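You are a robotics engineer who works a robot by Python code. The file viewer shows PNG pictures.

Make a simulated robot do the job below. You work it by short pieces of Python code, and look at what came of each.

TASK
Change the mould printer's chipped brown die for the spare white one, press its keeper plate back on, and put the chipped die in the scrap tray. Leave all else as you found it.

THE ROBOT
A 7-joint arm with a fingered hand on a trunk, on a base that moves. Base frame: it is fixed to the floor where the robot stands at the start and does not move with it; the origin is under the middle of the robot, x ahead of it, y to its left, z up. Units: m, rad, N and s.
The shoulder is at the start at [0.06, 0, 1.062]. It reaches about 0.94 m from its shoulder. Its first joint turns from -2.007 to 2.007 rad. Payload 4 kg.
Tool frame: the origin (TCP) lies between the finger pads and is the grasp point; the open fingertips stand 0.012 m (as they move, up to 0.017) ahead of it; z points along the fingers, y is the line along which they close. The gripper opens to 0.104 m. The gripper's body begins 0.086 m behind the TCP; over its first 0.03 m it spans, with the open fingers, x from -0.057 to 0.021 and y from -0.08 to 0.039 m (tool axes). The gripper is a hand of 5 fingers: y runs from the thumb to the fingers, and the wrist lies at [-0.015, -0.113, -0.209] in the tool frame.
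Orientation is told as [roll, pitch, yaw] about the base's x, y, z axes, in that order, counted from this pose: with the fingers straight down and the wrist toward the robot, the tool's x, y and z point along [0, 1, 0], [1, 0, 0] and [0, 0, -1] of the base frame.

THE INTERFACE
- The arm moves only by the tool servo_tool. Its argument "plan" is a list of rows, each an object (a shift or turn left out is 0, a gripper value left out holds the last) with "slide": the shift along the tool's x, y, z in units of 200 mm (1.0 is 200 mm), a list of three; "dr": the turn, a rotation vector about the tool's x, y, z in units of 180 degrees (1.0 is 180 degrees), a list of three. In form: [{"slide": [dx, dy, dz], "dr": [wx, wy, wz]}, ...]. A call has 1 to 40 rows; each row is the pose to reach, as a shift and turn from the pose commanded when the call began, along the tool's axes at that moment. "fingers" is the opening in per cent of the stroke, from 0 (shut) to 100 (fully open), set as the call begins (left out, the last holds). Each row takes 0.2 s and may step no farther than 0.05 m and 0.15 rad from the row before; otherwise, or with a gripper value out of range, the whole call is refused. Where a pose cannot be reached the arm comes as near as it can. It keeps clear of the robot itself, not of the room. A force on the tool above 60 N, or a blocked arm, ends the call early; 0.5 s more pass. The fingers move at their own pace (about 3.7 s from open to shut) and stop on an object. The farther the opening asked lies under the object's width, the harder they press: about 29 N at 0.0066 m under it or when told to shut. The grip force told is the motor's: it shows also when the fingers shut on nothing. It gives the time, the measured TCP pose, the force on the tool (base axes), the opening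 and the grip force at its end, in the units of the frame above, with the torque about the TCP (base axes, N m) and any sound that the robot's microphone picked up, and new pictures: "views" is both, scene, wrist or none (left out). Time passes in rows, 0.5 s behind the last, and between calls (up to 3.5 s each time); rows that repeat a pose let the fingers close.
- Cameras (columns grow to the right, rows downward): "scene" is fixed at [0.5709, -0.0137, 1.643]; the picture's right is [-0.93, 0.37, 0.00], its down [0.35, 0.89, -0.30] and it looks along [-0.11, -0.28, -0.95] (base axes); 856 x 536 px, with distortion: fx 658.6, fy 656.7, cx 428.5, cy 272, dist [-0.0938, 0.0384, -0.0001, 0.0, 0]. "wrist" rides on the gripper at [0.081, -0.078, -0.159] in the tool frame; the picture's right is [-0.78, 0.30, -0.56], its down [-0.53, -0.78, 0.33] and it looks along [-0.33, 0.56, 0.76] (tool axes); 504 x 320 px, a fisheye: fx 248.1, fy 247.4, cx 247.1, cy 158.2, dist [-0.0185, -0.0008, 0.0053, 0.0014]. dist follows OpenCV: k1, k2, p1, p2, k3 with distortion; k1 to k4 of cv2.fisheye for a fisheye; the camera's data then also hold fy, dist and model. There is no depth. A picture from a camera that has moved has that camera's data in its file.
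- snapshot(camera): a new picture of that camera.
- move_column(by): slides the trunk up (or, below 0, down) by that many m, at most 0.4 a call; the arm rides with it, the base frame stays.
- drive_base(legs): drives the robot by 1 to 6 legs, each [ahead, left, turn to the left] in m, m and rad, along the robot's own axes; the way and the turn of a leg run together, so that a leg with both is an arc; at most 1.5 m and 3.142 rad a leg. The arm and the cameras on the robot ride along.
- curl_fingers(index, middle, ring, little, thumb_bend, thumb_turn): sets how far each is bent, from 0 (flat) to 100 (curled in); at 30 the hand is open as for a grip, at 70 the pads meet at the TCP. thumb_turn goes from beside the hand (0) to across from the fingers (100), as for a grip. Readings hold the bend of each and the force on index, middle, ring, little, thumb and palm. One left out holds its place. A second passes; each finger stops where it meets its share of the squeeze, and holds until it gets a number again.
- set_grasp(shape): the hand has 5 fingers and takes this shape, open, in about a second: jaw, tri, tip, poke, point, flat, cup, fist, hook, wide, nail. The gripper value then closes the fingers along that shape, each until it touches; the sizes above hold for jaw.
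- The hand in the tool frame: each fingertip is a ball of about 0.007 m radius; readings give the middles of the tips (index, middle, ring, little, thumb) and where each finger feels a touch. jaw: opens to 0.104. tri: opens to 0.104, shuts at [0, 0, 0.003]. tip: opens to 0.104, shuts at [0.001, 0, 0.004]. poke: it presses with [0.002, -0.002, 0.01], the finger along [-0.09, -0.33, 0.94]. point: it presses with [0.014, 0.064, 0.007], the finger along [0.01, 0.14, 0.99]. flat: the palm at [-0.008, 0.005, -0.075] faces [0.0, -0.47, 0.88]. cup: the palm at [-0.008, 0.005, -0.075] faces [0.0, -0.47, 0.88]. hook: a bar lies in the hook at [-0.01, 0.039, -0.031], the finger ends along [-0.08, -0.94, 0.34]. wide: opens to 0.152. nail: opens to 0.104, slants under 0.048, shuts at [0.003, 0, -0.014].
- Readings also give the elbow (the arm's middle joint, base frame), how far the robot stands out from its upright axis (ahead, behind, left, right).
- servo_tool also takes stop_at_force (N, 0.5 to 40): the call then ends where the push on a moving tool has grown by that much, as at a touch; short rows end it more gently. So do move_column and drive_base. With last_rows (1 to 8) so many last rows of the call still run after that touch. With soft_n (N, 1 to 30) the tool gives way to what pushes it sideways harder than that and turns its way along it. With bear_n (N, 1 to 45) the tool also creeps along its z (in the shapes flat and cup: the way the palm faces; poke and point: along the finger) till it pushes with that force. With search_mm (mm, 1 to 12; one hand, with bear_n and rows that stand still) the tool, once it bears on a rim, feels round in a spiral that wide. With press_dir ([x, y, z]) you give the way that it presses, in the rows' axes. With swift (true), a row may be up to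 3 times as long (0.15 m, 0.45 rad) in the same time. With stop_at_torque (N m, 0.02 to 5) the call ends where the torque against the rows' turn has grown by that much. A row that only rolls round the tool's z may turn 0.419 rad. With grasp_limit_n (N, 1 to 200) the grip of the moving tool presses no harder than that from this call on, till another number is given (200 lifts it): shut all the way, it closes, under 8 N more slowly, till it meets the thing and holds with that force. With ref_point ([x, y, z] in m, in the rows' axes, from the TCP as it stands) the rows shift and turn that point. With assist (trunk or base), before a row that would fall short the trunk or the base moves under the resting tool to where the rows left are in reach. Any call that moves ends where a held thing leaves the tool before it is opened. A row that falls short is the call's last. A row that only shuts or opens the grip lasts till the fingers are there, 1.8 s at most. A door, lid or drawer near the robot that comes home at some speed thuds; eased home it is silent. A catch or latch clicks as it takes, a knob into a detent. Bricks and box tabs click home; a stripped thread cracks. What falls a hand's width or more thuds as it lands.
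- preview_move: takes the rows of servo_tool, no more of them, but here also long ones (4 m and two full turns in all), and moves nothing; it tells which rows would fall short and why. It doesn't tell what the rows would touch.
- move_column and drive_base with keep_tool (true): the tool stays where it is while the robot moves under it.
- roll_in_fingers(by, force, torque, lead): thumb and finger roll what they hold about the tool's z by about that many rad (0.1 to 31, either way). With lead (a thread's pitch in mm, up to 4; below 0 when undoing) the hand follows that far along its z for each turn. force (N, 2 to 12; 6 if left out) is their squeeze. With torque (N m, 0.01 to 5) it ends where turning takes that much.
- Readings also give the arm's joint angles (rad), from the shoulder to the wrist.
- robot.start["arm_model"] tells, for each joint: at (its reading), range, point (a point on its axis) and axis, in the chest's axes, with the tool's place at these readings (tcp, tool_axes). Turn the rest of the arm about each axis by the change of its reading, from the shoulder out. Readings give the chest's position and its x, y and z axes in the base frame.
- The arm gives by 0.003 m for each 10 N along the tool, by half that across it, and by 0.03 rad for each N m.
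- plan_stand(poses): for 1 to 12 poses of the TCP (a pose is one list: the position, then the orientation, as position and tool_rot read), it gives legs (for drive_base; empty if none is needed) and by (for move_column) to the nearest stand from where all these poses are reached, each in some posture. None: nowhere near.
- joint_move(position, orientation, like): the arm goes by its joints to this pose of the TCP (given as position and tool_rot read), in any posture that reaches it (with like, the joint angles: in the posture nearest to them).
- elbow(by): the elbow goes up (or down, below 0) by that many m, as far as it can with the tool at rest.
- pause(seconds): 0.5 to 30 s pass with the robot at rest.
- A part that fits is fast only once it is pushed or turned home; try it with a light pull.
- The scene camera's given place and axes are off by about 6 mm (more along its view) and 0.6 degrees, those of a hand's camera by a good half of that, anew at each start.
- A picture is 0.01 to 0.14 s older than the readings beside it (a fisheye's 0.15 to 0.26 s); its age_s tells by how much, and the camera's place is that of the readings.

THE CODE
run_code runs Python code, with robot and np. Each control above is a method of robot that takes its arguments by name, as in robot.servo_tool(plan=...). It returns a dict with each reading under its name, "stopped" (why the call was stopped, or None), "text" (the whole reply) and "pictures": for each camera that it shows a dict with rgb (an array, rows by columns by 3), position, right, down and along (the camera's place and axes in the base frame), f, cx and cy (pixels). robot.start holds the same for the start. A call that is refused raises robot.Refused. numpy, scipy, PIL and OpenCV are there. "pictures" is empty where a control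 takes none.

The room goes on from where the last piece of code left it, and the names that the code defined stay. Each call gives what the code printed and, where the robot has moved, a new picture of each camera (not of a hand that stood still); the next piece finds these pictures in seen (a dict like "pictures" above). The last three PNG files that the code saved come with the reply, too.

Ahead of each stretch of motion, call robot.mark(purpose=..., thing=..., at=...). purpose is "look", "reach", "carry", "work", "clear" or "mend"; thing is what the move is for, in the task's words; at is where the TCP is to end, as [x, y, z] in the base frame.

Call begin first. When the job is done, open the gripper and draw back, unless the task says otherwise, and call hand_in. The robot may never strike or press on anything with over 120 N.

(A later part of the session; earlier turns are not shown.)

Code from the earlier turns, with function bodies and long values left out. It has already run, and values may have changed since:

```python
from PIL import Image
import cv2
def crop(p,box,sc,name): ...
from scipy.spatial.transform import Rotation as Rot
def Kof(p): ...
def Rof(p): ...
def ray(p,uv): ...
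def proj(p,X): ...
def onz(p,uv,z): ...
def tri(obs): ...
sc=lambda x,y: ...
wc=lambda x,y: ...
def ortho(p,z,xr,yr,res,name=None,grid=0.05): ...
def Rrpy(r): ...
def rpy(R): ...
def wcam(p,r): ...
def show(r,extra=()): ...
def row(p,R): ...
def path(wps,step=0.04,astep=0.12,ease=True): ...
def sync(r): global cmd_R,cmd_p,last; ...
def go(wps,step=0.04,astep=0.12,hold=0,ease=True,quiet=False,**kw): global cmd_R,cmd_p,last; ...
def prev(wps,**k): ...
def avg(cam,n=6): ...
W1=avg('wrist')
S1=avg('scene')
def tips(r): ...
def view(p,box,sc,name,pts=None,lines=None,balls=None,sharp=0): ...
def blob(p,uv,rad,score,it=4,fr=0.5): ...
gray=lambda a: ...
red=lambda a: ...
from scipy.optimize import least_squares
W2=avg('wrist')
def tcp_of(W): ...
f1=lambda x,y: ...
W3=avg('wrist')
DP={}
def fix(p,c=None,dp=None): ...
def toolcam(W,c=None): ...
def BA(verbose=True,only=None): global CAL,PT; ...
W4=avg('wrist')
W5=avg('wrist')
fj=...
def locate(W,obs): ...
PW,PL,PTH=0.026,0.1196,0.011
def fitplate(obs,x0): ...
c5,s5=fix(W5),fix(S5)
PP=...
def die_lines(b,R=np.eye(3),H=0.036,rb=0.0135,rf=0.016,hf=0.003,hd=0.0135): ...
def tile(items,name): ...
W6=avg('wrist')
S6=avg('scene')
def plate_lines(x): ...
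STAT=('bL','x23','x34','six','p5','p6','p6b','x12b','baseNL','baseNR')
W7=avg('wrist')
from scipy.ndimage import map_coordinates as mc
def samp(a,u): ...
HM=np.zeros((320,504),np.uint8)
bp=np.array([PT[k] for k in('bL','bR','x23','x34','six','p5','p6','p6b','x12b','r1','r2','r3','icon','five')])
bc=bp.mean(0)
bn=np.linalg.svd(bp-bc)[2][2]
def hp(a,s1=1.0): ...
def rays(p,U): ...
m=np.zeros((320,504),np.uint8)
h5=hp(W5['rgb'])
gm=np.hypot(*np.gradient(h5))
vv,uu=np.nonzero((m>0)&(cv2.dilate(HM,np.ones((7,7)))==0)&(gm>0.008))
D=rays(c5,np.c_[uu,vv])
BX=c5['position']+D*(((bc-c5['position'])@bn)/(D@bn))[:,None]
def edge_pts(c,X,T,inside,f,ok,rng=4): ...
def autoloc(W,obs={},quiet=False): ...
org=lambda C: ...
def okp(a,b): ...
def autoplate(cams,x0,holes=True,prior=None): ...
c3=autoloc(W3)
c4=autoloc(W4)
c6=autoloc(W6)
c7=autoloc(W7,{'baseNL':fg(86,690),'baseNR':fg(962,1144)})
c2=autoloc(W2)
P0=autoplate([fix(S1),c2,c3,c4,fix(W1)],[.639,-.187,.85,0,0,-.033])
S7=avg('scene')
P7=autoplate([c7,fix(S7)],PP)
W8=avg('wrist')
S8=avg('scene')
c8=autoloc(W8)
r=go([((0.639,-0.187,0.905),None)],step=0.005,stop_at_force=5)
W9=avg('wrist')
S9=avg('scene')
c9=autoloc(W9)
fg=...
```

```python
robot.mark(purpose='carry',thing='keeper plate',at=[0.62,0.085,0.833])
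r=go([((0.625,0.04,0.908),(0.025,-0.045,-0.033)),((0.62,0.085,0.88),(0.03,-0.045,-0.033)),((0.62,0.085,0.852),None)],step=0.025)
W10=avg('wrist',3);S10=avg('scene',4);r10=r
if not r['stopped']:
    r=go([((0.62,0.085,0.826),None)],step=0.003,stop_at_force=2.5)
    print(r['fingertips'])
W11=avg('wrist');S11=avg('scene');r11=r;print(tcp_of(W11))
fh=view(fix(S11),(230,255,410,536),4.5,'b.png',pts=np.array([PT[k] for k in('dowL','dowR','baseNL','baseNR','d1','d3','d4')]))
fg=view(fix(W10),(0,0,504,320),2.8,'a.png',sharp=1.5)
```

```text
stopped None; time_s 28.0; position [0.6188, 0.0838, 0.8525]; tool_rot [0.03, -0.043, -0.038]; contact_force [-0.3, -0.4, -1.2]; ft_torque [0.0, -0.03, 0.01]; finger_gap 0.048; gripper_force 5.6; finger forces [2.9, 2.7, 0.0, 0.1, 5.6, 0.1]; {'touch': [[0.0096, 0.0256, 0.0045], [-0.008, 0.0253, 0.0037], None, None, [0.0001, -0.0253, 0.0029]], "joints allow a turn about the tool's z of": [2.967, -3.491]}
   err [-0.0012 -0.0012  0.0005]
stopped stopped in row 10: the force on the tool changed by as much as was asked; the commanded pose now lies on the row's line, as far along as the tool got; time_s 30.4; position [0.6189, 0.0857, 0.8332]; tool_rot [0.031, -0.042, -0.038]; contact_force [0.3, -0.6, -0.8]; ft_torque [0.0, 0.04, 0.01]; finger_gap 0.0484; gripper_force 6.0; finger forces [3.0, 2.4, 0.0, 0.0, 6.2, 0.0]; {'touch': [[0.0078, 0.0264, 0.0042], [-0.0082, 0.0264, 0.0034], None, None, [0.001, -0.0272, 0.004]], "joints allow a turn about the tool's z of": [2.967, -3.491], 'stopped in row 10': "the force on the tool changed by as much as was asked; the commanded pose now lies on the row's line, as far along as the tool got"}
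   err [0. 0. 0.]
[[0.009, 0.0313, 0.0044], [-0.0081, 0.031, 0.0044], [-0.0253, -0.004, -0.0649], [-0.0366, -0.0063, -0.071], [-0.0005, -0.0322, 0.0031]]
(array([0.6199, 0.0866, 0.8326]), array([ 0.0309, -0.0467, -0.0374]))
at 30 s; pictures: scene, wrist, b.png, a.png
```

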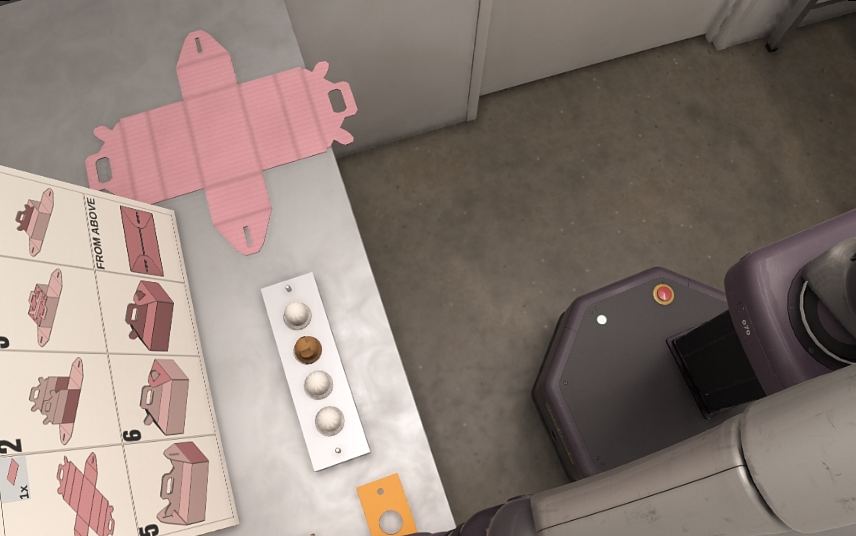

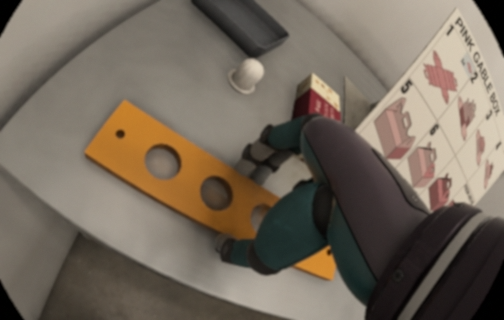

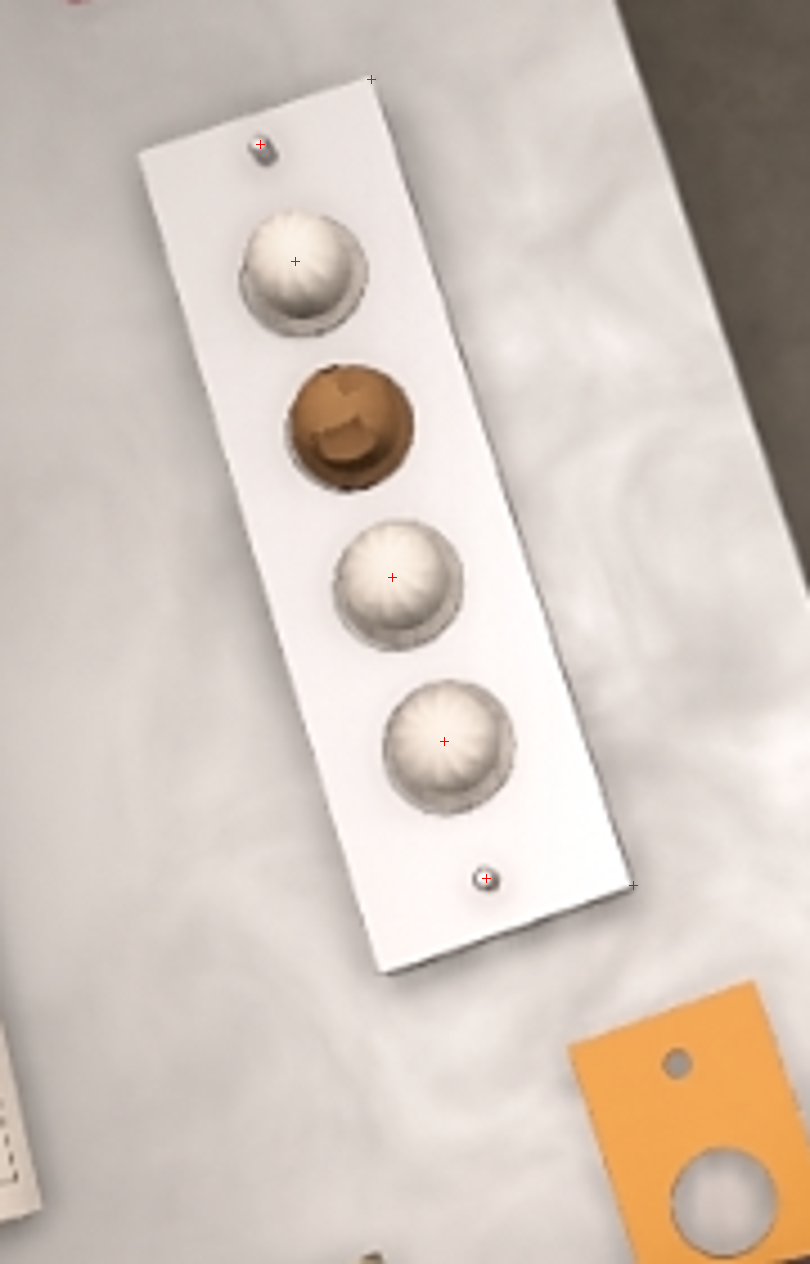

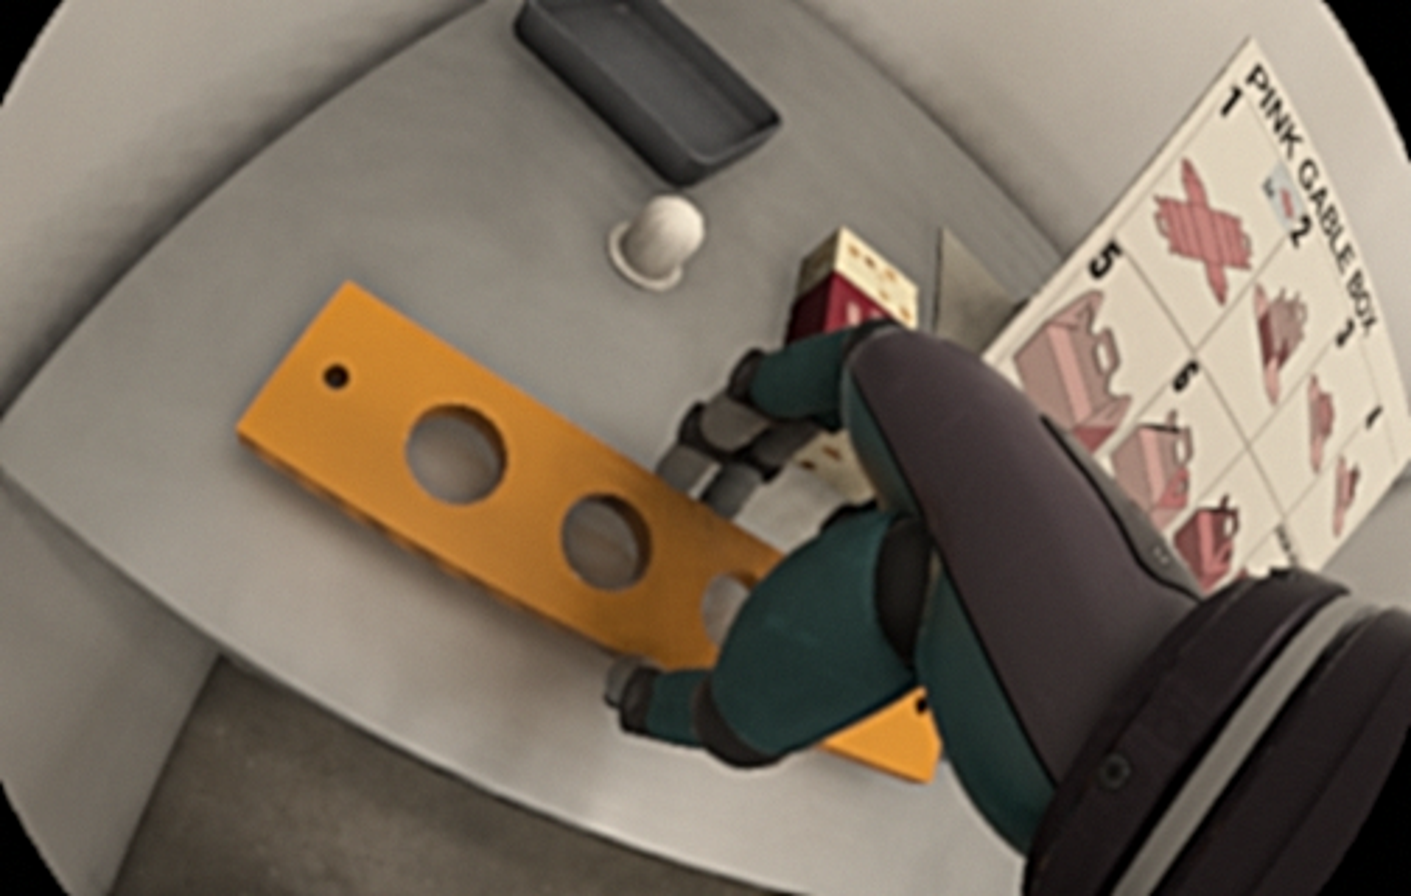

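```python
cmd_p=np.array([0.6197,0.0857,0.8328]);cmd_R=Rrpy([0.03,-0.045,-0.035])
REST=(cmd_p.copy(),cmd_R.copy())
robot.mark(purpose='clear',thing='keeper plate',at=[0.62,0.0857,0.86])
ps_=[(cmd_p,cmd_R)]*3+path([((0.6197,0.0857,0.862),(0.015,-0.03,-0.035))],step=0.012)
r=robot.servo_tool(plan=[row(p,R) for p,R in ps_],fingers=63);show(r);cmd_p,cmd_R=ps_[-1]
W12=avg('wrist',3)
BR=np.array([0.638,-0.2097])
robot.mark(purpose='reach',thing='chipped brown die',at=[0.637,-0.2097,0.852])
r=go([((0.622,0.03,0.90),(0,0,-0.033)),((0.636,-0.18,0.91),None),((0.637,-0.2097,0.892),None)],step=0.035,fingers=44)
print(r['fingertips'])
W13=avg('wrist');r13=r;c13=autoloc(W13)
fg=view(c13,(60,80,340,300),4.5,'a.png',pts=np.array([PT[k] for k in STAT+('d3','d4','dowL','dowR')]),lines=die_lines([*BR,0.8355],rf=.017)[1:4],sharp=1.5)
c10=autoloc(W10);c11=autoloc(W11);c12=autoloc(W12)
sp=np.array([0.753,0.1235,0.822])
tile([(c,sp+[0,0,.015],h,12*16/h,dict(lines=die_lines(sp,rf=.017),sharp=1)) for c,h in((fix(W1),16),(c9,24),(c11,24),(c12,24))],'b.png')
fk=view(c12,(150,0,360,130),6,'c.png',sharp=1.5)
```

```text
stopped None; time_s 33.6; position [0.6198, 0.0862, 0.8629]; tool_rot [0.019, -0.026, -0.036]; contact_force [0.6, 0.2, -0.4]; ft_torque [0.03, 0.03, -0.02]; finger_gap 0.0647; gripper_force 0.0; finger forces [0.0, 0.0, 0.1, 0.1, 0.1, 0.0]; {"joints allow a turn about the tool's z of": [2.967, -3.491]}
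stopped None; time_s 36.8; position [0.6355, -0.2111, 0.8928]; tool_rot [-0.004, 0.002, -0.029]; contact_force [0.1, -0.2, -0.1]; ft_torque [0.02, -0.01, 0.0]; finger_gap 0.0453; gripper_force 0.1; finger forces [0.0, 0.1, 0.0, 0.1, 0.1, 0.0]; {"joints allow a turn about the tool's z of": [2.618, -1.745]}
   err [-0.0015 -0.0014  0.0008]
[[0.0095, 0.0301, 0.0036], [-0.0082, 0.0294, 0.0042], [-0.0248, -0.0074, -0.0561], [-0.037, -0.0078, -0.0619], [0.0, -0.0319, 0.004]]
dp [-0.0015 -0.0004 -0.0027  0.0035 -0.0025  0.0007] n 14174 true tcp [ 0.6358 -0.2101  0.8906] [ 0.     -0.0035 -0.0272]
dp [ 0.0005 -0.0009 -0.0004  0.0008 -0.0017 -0.0029] n 7751 true tcp [0.6214 0.0837 0.8517] [ 0.0319 -0.05   -0.041 ]
dp [ 0.0002  0.0002 -0.0006  0.0024  0.0025 -0.0034] n 8443 true tcp [0.6202 0.0868 0.832 ] [ 0.0333 -0.0442 -0.0408]
dp [-0.0012 -0.0007 -0.0007  0.0035 -0.0018 -0.0018] n 7033 true tcp [0.6207 0.0859 0.8611] [ 0.0206 -0.0331 -0.0388]
at 37 s; pictures: scene, wrist, t.png, b.png, c.png
```

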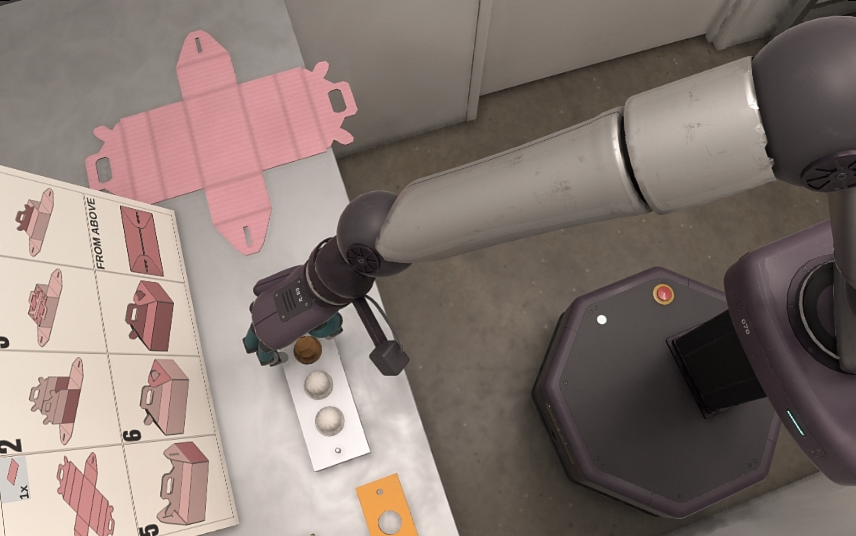

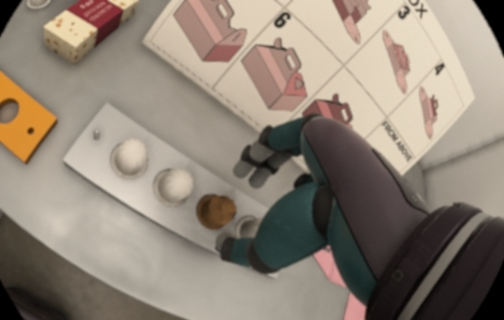

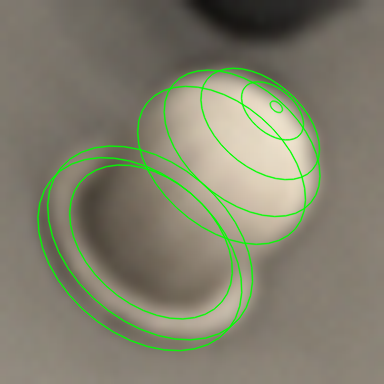

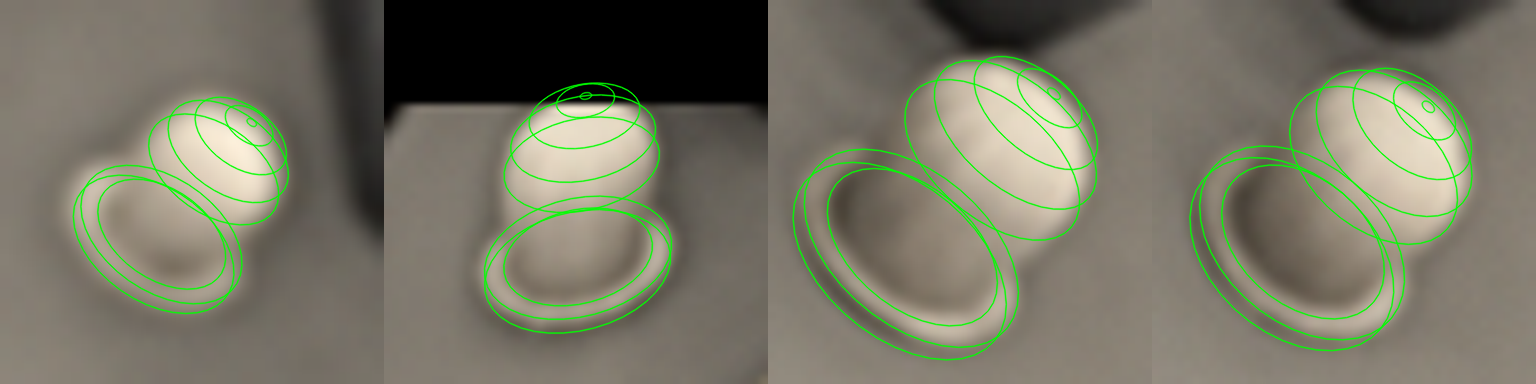

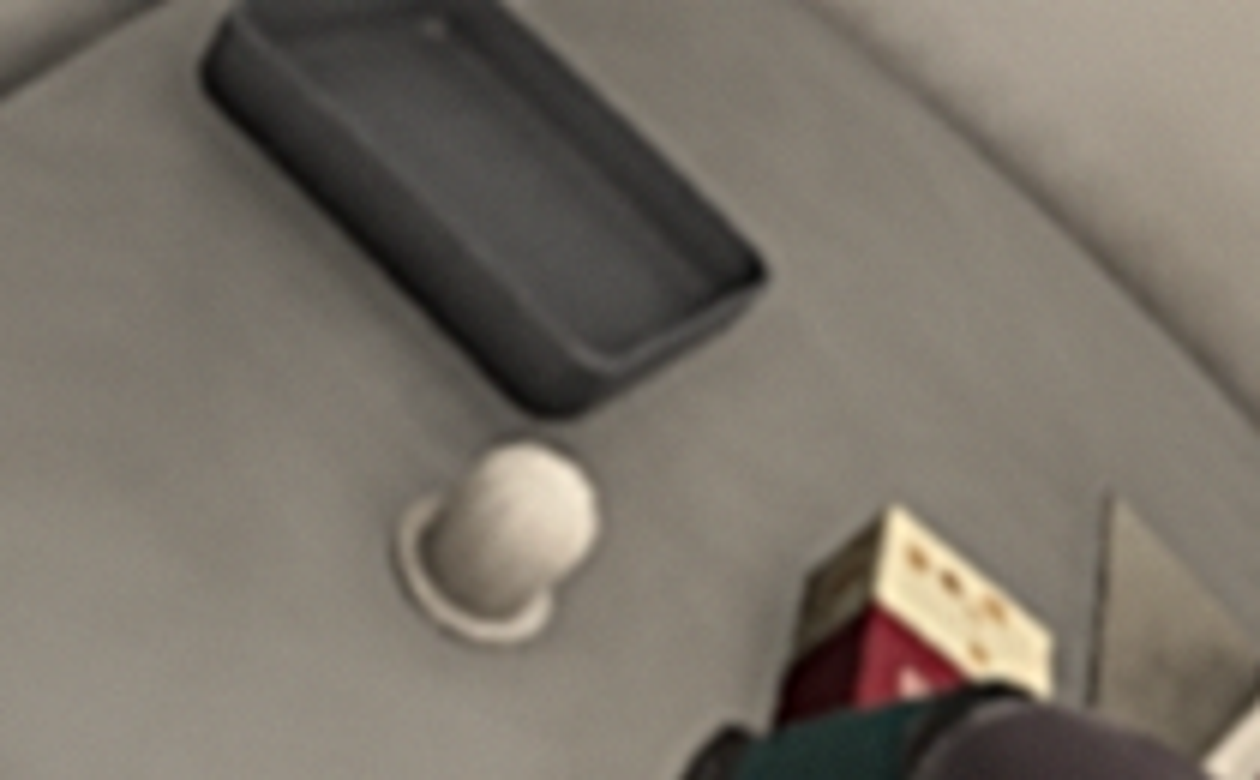

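```python
def tile(items,name):
    ims=[]
    for c,X,half,sc_,kw in items:
        u=proj(c,X)[0].round().astype(int);view(c,(u[0]-half,u[1]-half,u[0]+half,u[1]+half),sc_,'/tmp/t.bmp',**kw);ims.append(np.array(Image.open('/tmp/t.bmp')))
    Image.fromarray(np.hstack(ims)).save(name)
for u in [(197,75),(545,420),(380,270)]: print('bottom',onz(c12,fk(*u),0.822))
for z in(.84,.845,.85):
    print(z,[onz(c12,fk(*u),z)[:2] for u in [(235,20),(598,368),(768,275),(430,215),(620,120)]])
    print('   ',[onz(fix(W1),f1(*u),z)[:2] for u in [(465,143),(655,205),(720,430)]])
tile([(c13,(*BR,0.85),30,9,dict(sharp=1.5)),(c13,(*BR,0.85),30,9,dict(sharp=1.5,lines=die_lines([*BR,0.8358],rf=.0165)[1:4])),(fix(S11),(*BR,0.85),18,15,dict(lines=die_lines([*BR,0.8358],rf=.0165)[1:2]))],'a.png')
prev([((0.75,0.05,0.93),(0,0,0.1)),((0.865,0.17,0.9),(0,0,0.25)),((0.865,0.17,0.842),(0,0,0.25))])
```

```text
bottom [0.8501 0.2388 0.822 ]
bottom [0.8102 0.1236 0.822 ]
bottom [0.8222 0.1731 0.822 ]
0.84 [array([0.8511, 0.2375]), array([0.8127, 0.1222]), array([0.8989, 0.0923]), array([0.8248, 0.1713]), array([0.9214, 0.1478])]
    [array([0.8505, 0.2434]), array([0.9411, 0.2223]), array([0.9008, 0.1025])]
0.845 [array([0.8425, 0.2355]), array([0.8052, 0.1234]), array([0.889 , 0.0943]), array([0.817 , 0.1711]), array([0.9108, 0.1482])]
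    [array([0.844 , 0.2374]), array([0.9333, 0.2167]), array([0.8936, 0.0987])]
0.85 [array([0.8339, 0.2334]), array([0.7977, 0.1246]), array([0.8791, 0.0963]), array([0.8091, 0.171 ]), array([0.9003, 0.1487])]
    [array([0.8375, 0.2315]), array([0.9254, 0.2111]), array([0.8863, 0.0948])]
would fall short: row 13, 14, 15 (row 13: joint 4 at its end (1 is at the shoulder); short by 0.017 m and 0.035 rad; no clear posture reaches the last pose from here; it does with the base 0.1 m ahead and 0.0 to the left; it does with the tool turned by [0.122, -0.506, 0.0] rad about the base axes; with assist the robot looks for a place from which the rows are in reach)
fingertips at the last pose, as now bent (base frame): [[0.892, 0.186, 0.838], [0.897, 0.169, 0.838], [0.865, 0.144, 0.898], [0.867, 0.132, 0.904], [0.836, 0.162, 0.839]]
at 37 s; pictures: scene, wrist, a.png
```

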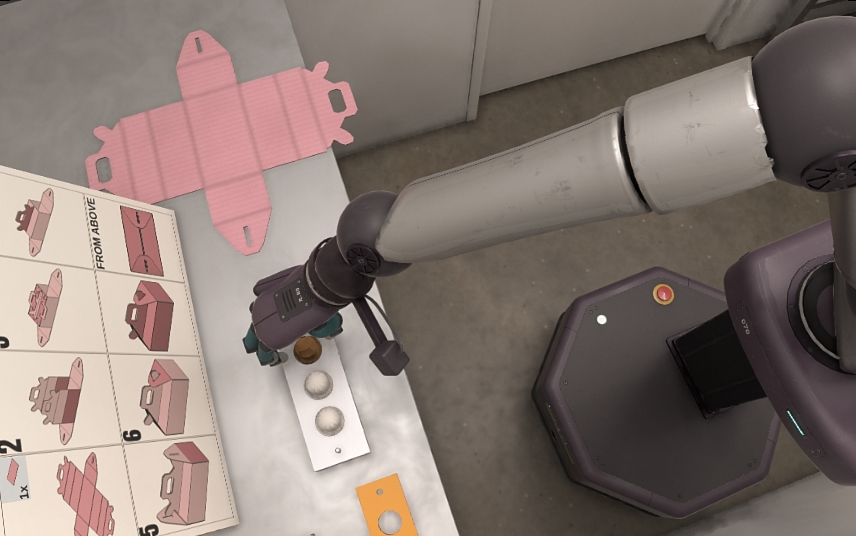

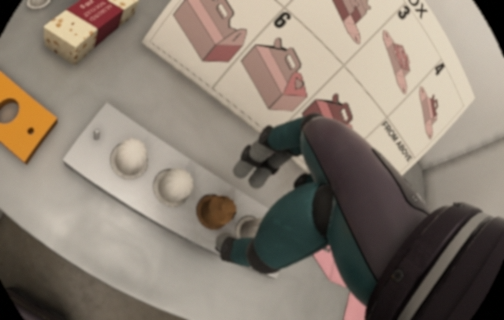

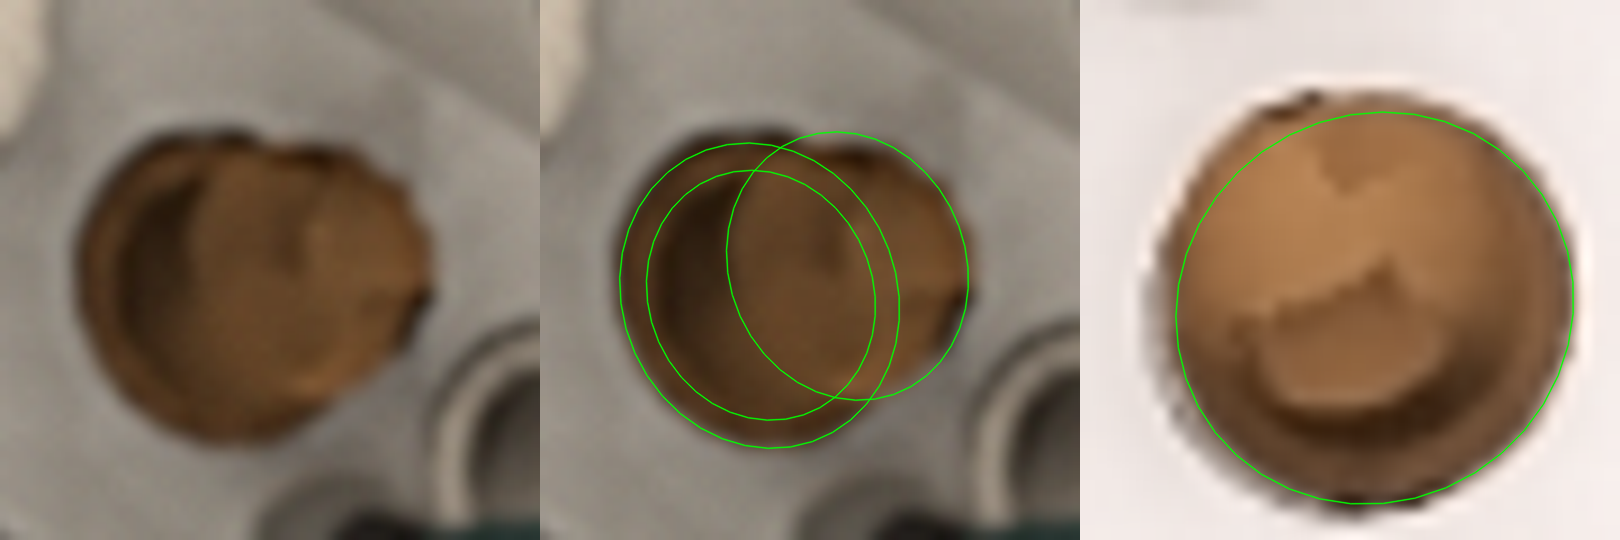

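```python
D_p=np.array([0.6378,-0.2096,0.852])
robot.mark(purpose='reach',thing='chipped brown die',at=D_p.tolist())
r=go([(D_p,None)],step=0.005,stop_at_force=3,fingers=35)
r=go([],hold=6,fingers=10,grasp_limit_n=5)
print(r['fingertips'])
W14=avg('wrist');r14=r;c14=autoloc(W14)
fg=view(c14,(60,80,340,300),4.5,'a.png',pts=np.array([PT[k] for k in STAT+('d3','d4','dowL','dowR')]),lines=die_lines([*BR,0.8358],rf=.0165)[1:2],sharp=1.5)
prev([((0.64,-0.205,0.9),None),((0.70,0.0,0.925),(0,-0.05,0)),((0.80,0.13,0.91),(0,-0.2,0)),((0.868,0.158,0.88),(0,-0.25,0)),((0.868,0.158,0.84),None)])
```

```text
stopped None; time_s 39.3; position [0.6399, -0.2102, 0.8521]; tool_rot [-0.004, 0.004, -0.031]; contact_force [-0.5, -0.9, 1.4]; ft_torque [-0.03, -0.03, -0.01]; finger_gap 0.0372; gripper_force 0.1; finger forces [0.1, 0.0, 0.1, 0.0, 0.1, 0.0]; {"joints allow a turn about the tool's z of": [2.618, -1.745]}
   err [ 0.0021 -0.0006  0.0001]
stopped None; time_s 41.3; position [0.6399, -0.2098, 0.8517]; tool_rot [-0.003, 0.005, -0.029]; contact_force [0.7, -0.5, 0.3]; ft_torque [-0.02, 0.0, 0.01]; finger_gap 0.0204; gripper_force 3.8; finger forces [1.6, 1.8, 0.1, 0.0, 3.4, 0.0]; {'mean force': [0.13, 0.0, 0.2], 'touch': [[0.0054, 0.0112, 0.0035], [-0.0067, 0.0123, 0.0039], None, None, [-0.0007, -0.0128, 0.0024]], "joints allow a turn about the tool's z of": [2.618, -1.745]}
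   err [ 0.0021 -0.0002 -0.0003]
[[0.008, 0.0146, 0.0047], [-0.0078, 0.0168, 0.0036], [-0.0256, -0.0053, -0.0602], [-0.0368, -0.0067, -0.0665], [0.0, -0.019, 0.0022]]
dp [-0.0002  0.0003 -0.0018  0.0038 -0.0049  0.0004] n 11773 true tcp [ 0.6398 -0.2087  0.8505] [-0.0013 -0.0023 -0.029 ]
every row is in reach
fingertips at the last pose, as now bent (base frame): [[0.884, 0.167, 0.84], [0.886, 0.15, 0.84], [0.848, 0.133, 0.898], [0.845, 0.121, 0.903], [0.851, 0.158, 0.833]]
at 41 s; pictures: scene, wrist, a.png
```

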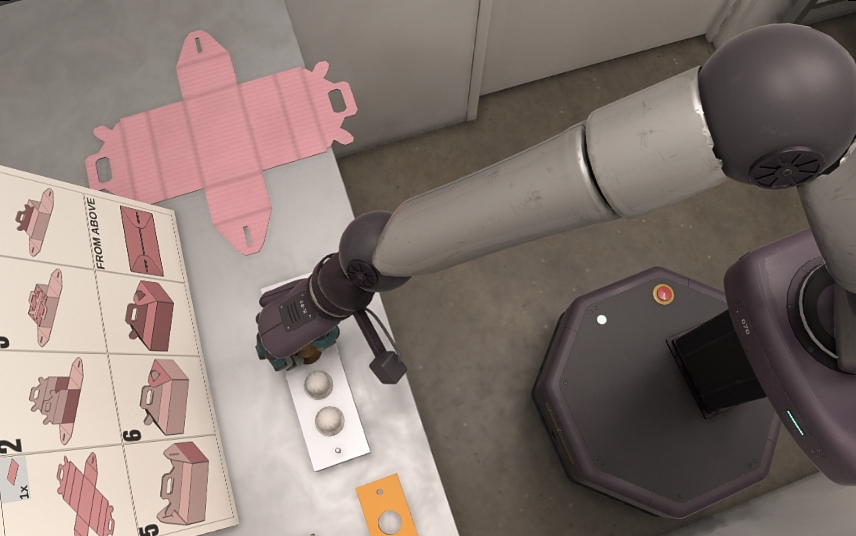

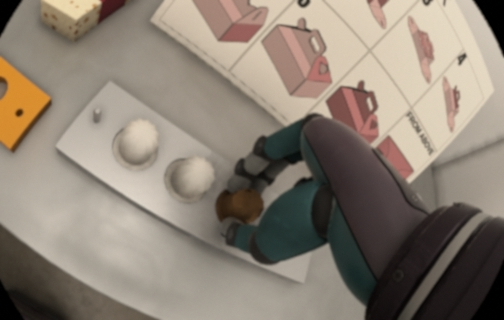

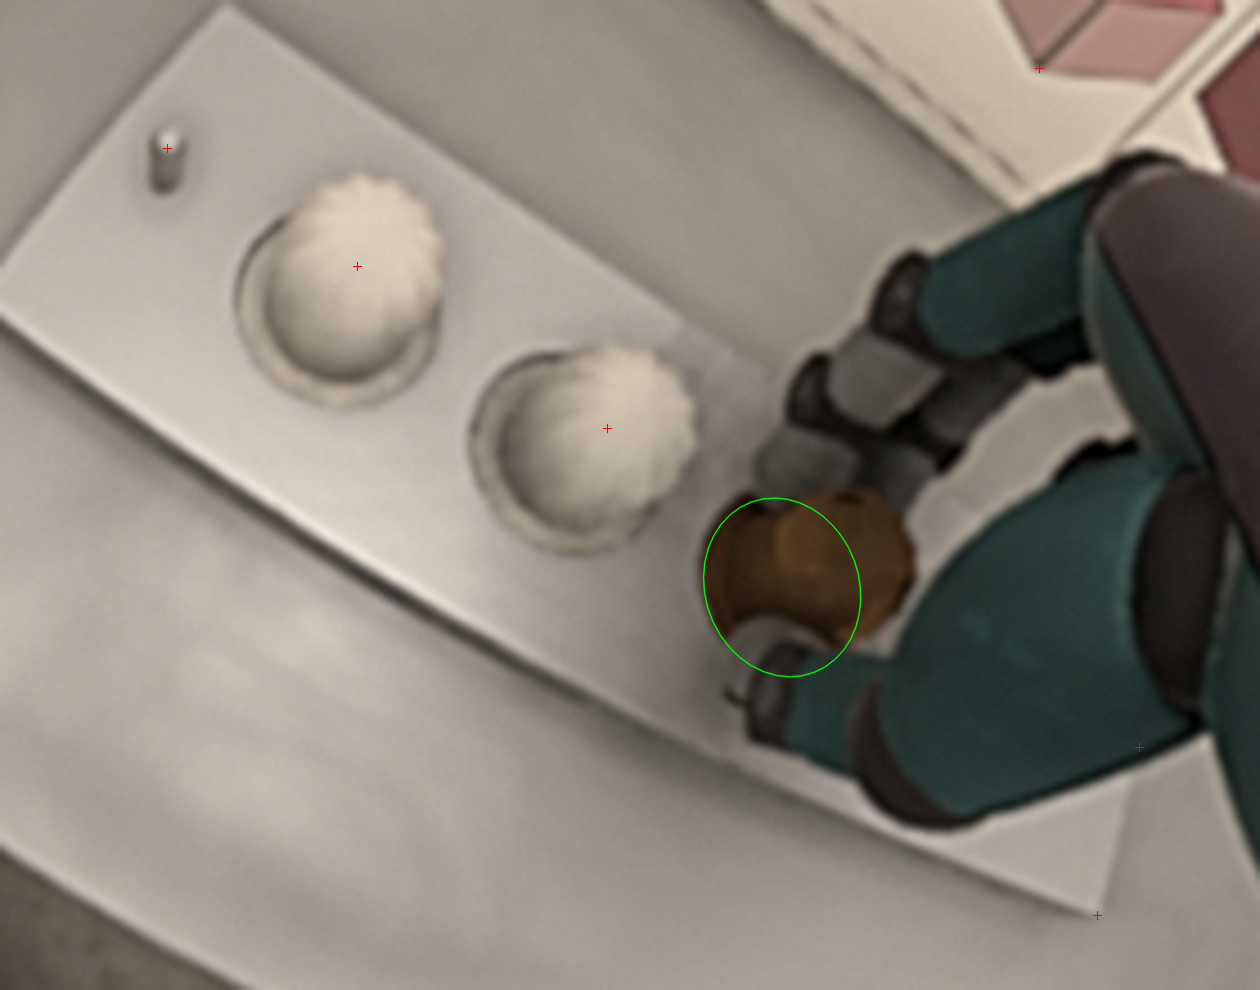

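```python
robot.mark(purpose='carry',thing='chipped brown die',at=[0.868,0.158,0.844])
r=go([(D_p+[0,0,0.05],None)],step=0.008)
W15=avg('wrist',3)
if r['finger forces'][4]>2 and not r['stopped']:
    r=go([((0.70,0.0,0.925),(0,-0.05,0)),((0.80,0.13,0.91),(0,-0.2,0)),((0.868,0.158,0.878),(0,-0.23,0))],step=0.03)
W16=avg('wrist');S16=avg('scene');r16=r;c16=fix(W16)
TR=np.array([(0.847,0.238,.842),(0.809,0.122,.842),(0.895,0.095,.842),(0.937,0.218,.842),(0.847,0.238,.842)])
fg=view(c16,(60,40,400,320),4,'a.png',pts=np.array([(0.868,0.158,0.824)]),lines=[TR]+die_lines(sp,rf=.0165)[:3],sharp=1.5)
fh=view(fix(S16),(250,265,380,480),5.5,'b.png',pts=np.array([(*BR,0.8395)]))
```

```text
stopped None; time_s 43.3; position [0.6393, -0.2121, 0.9011]; tool_rot [-0.003, 0.005, -0.029]; contact_force [-0.1, 0.2, -0.5]; ft_torque [0.02, -0.01, 0.01]; finger_gap 0.02; gripper_force 4.4; finger forces [1.6, 2.9, 0.0, 0.1, 4.4, 0.0]; {'touch': [[0.0047, 0.0114, 0.004], [-0.0057, 0.0116, 0.0038], None, None, [0.0002, -0.0127, 0.0032]], "joints allow a turn about the tool's z of": [2.618, -1.745]}
   err [ 0.0015 -0.0025 -0.0009]
stopped None; time_s 48.0; position [0.8683, 0.1565, 0.878]; tool_rot [0.0, -0.224, -0.001]; contact_force [-0.2, 0.7, 0.2]; ft_torque [0.0, 0.02, -0.02]; finger_gap 0.0186; gripper_force 4.9; finger forces [1.0, 3.4, 0.1, 0.0, 4.7, 0.1]; {'touch': [[0.005, 0.011, 0.0041], [-0.0066, 0.0124, 0.0042], None, None, [-0.0007, -0.0114, 0.0031]], "joints allow a turn about the tool's z of": [0.698, -0.698]}
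   err [ 0.0003 -0.0015  0.    ]
at 48 s; pictures: scene, wrist, a.png, b.png
```

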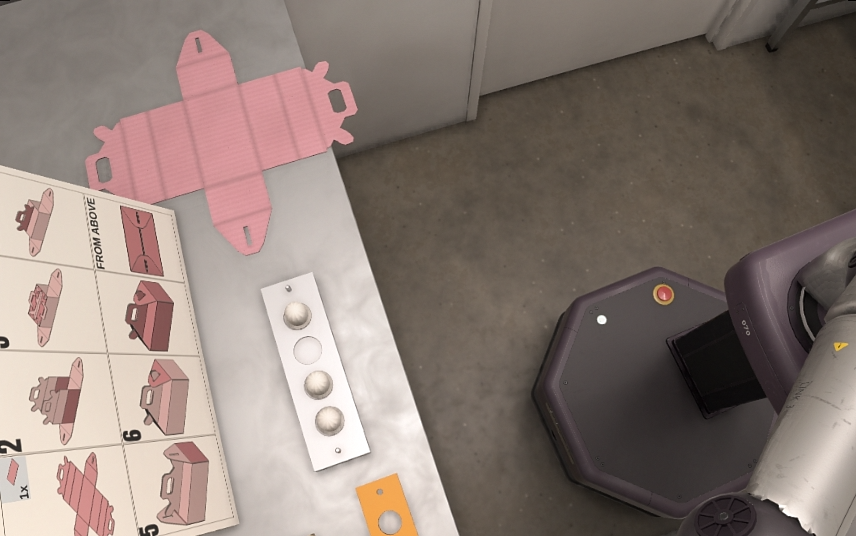

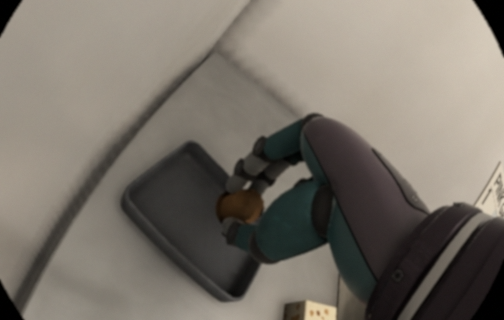

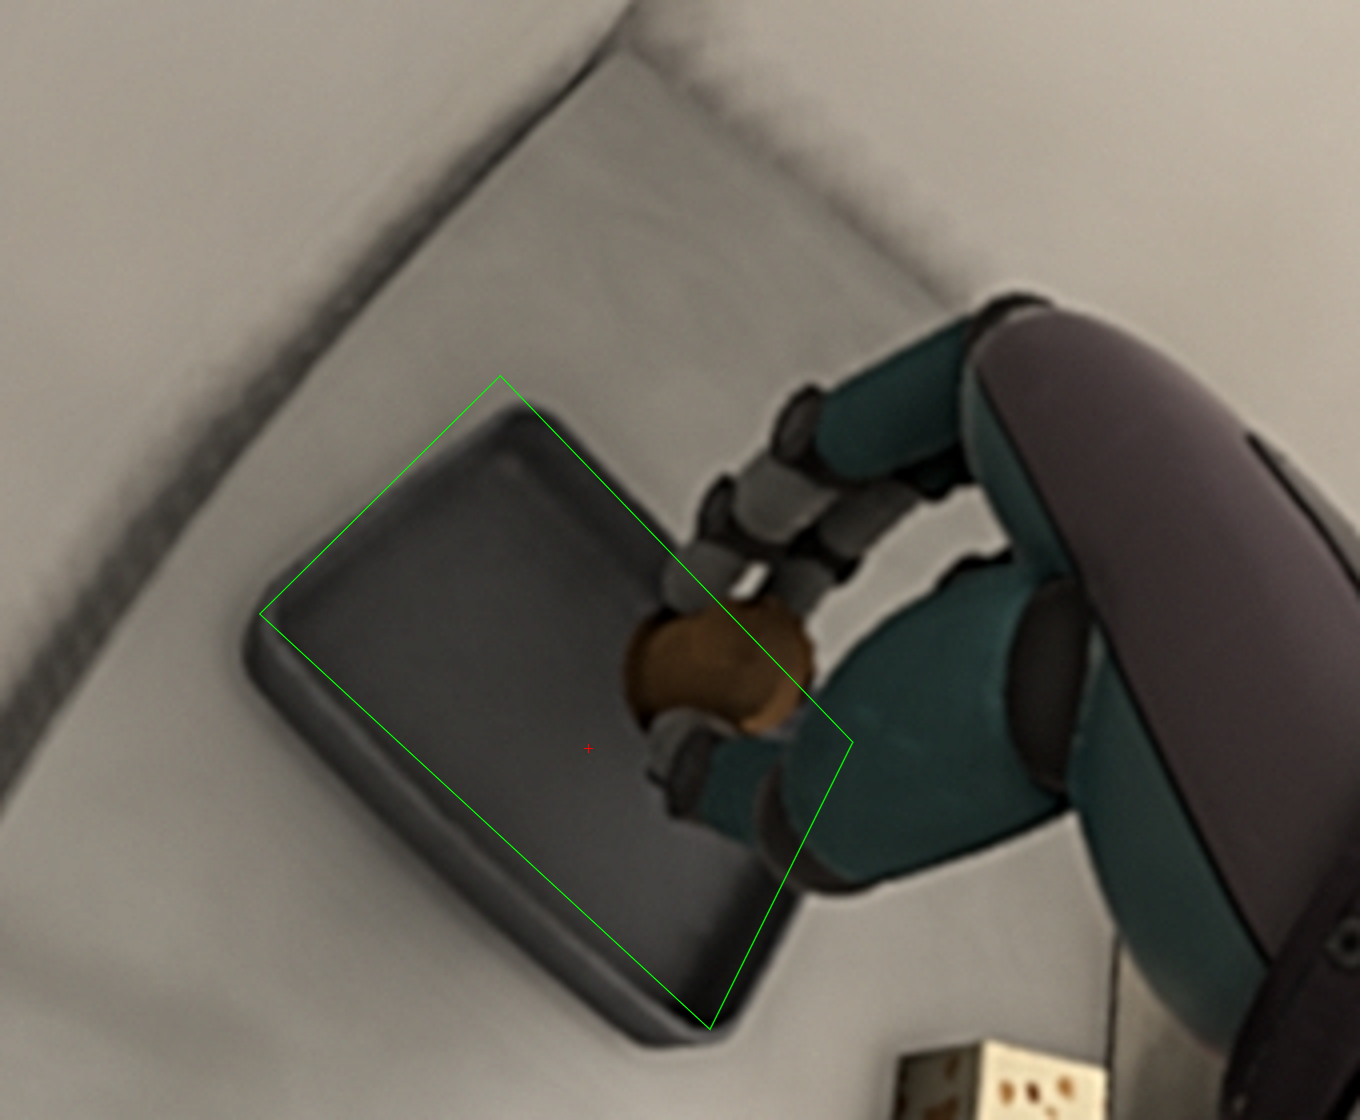

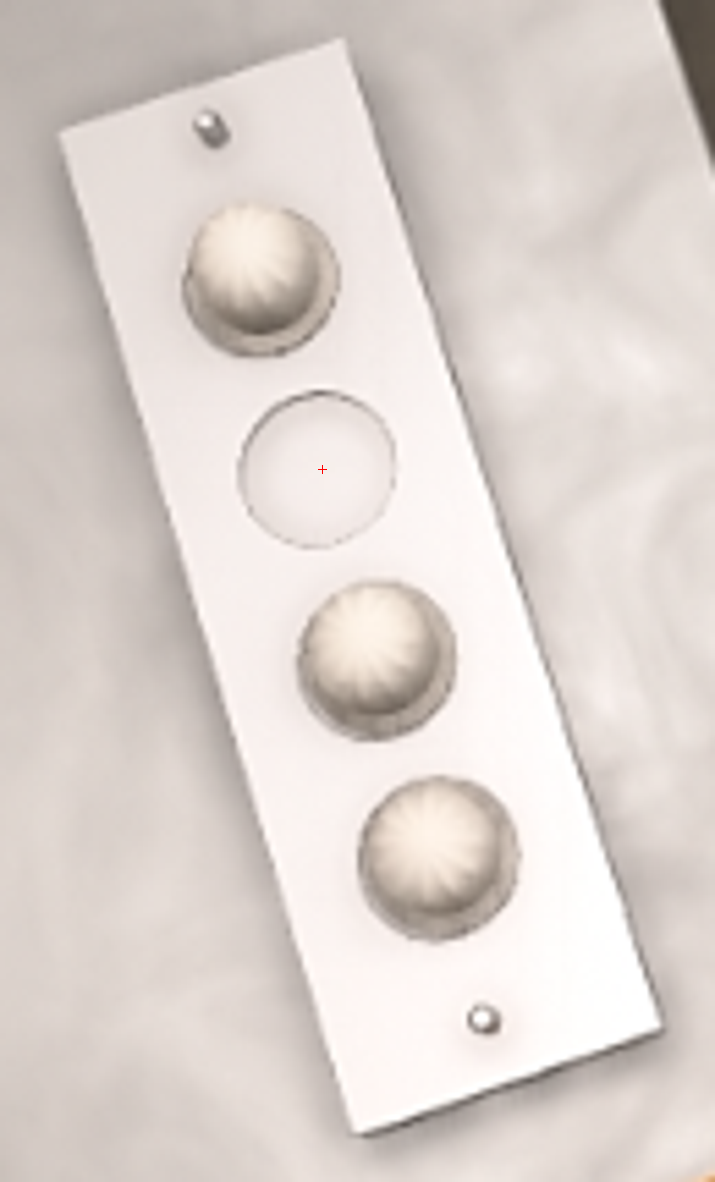

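```python
robot.mark(purpose='carry',thing='chipped brown die',at=[0.867,0.16,0.843])
r=go([((0.867,0.16,0.839),None)],step=0.004,stop_at_force=2)
if r['position'][2]<0.852:
    robot.mark(purpose='clear',thing='chipped brown die',at=[0.865,0.16,0.89])
    ps_=[(cmd_p,cmd_R)]*4+path([((0.865,0.16,0.89),None)],step=0.012)
    r=robot.servo_tool(plan=[row(p,R) for p,R in ps_],fingers=40);show(r);cmd_p,cmd_R=ps_[-1]
    W17=avg('wrist',3)
    robot.mark(purpose='reach',thing='spare white die',at=[0.754,0.123,0.839])
    r=go([((0.80,0.138,0.897),(0,-0.08,0)),((0.754,0.123,0.88),(0,0,0))],step=0.025)
    W18=avg('wrist');r18=r;c18=fix(W18);print(tcp_of(W18))
    view(fix(W17),(90,110,340,320),4,'a.png',sharp=1.5)
    fg=view(c18,(100,100,340,320),5,'b.png',lines=die_lines(sp,rf=.0165)[:4],balls=tips(r18),sharp=1.5)
```

```text
stopped stopped in row 11: the force on the tool changed by as much as was asked; the commanded pose now lies on the row's line, as far along as the tool got; time_s 51.0; position [0.8672, 0.1588, 0.8424]; tool_rot [0.0, -0.224, 0.0]; contact_force [0.6, 0.2, 1.3]; ft_torque [0.0, 0.01, 0.01]; finger_gap 0.0195; gripper_force 5.1; finger forces [2.5, 4.2, 0.1, 0.1, 5.4, 0.0]; {'touch': [[0.0049, 0.0101, 0.0042], [-0.0063, 0.0133, 0.0043], None, None, [-0.0007, -0.0123, 0.0036]], "joints allow a turn about the tool's z of": [0.698, -0.698], 'stopped in row 11': "the force on the tool changed by as much as was asked; the commanded pose now lies on the row's line, as far along as the tool got"}
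   err [0. 0. 0.]
stopped None; time_s 54.2; position [0.8658, 0.1606, 0.8891]; tool_rot [0.0, -0.224, 0.0]; contact_force [0.3, -0.2, -0.1]; ft_torque [-0.02, 0.02, 0.02]; finger_gap 0.0408; gripper_force 0.1; finger forces [0.0, 0.1, 0.0, 0.0, 0.1, 0.1]; {"joints allow a turn about the tool's z of": [0.698, -0.873]}
stopped None; time_s 55.9; position [0.7528, 0.1241, 0.8788]; tool_rot [0.0, -0.007, 0.002]; contact_force [-0.2, 0.5, 0.2]; ft_torque [0.0, 0.01, -0.01]; finger_gap 0.0408; gripper_force 0.1; finger forces [0.1, 0.0, 0.0, 0.0, 0.0, 0.0]; {"joints allow a turn about the tool's z of": [1.396, -1.396]}
   err [-0.0012  0.0011 -0.0012]
(array([0.7527, 0.1246, 0.8802]), array([-0.0025, -0.007 , -0.0004]))
at 56 s; pictures: scene, wrist, a.png, b.png
```

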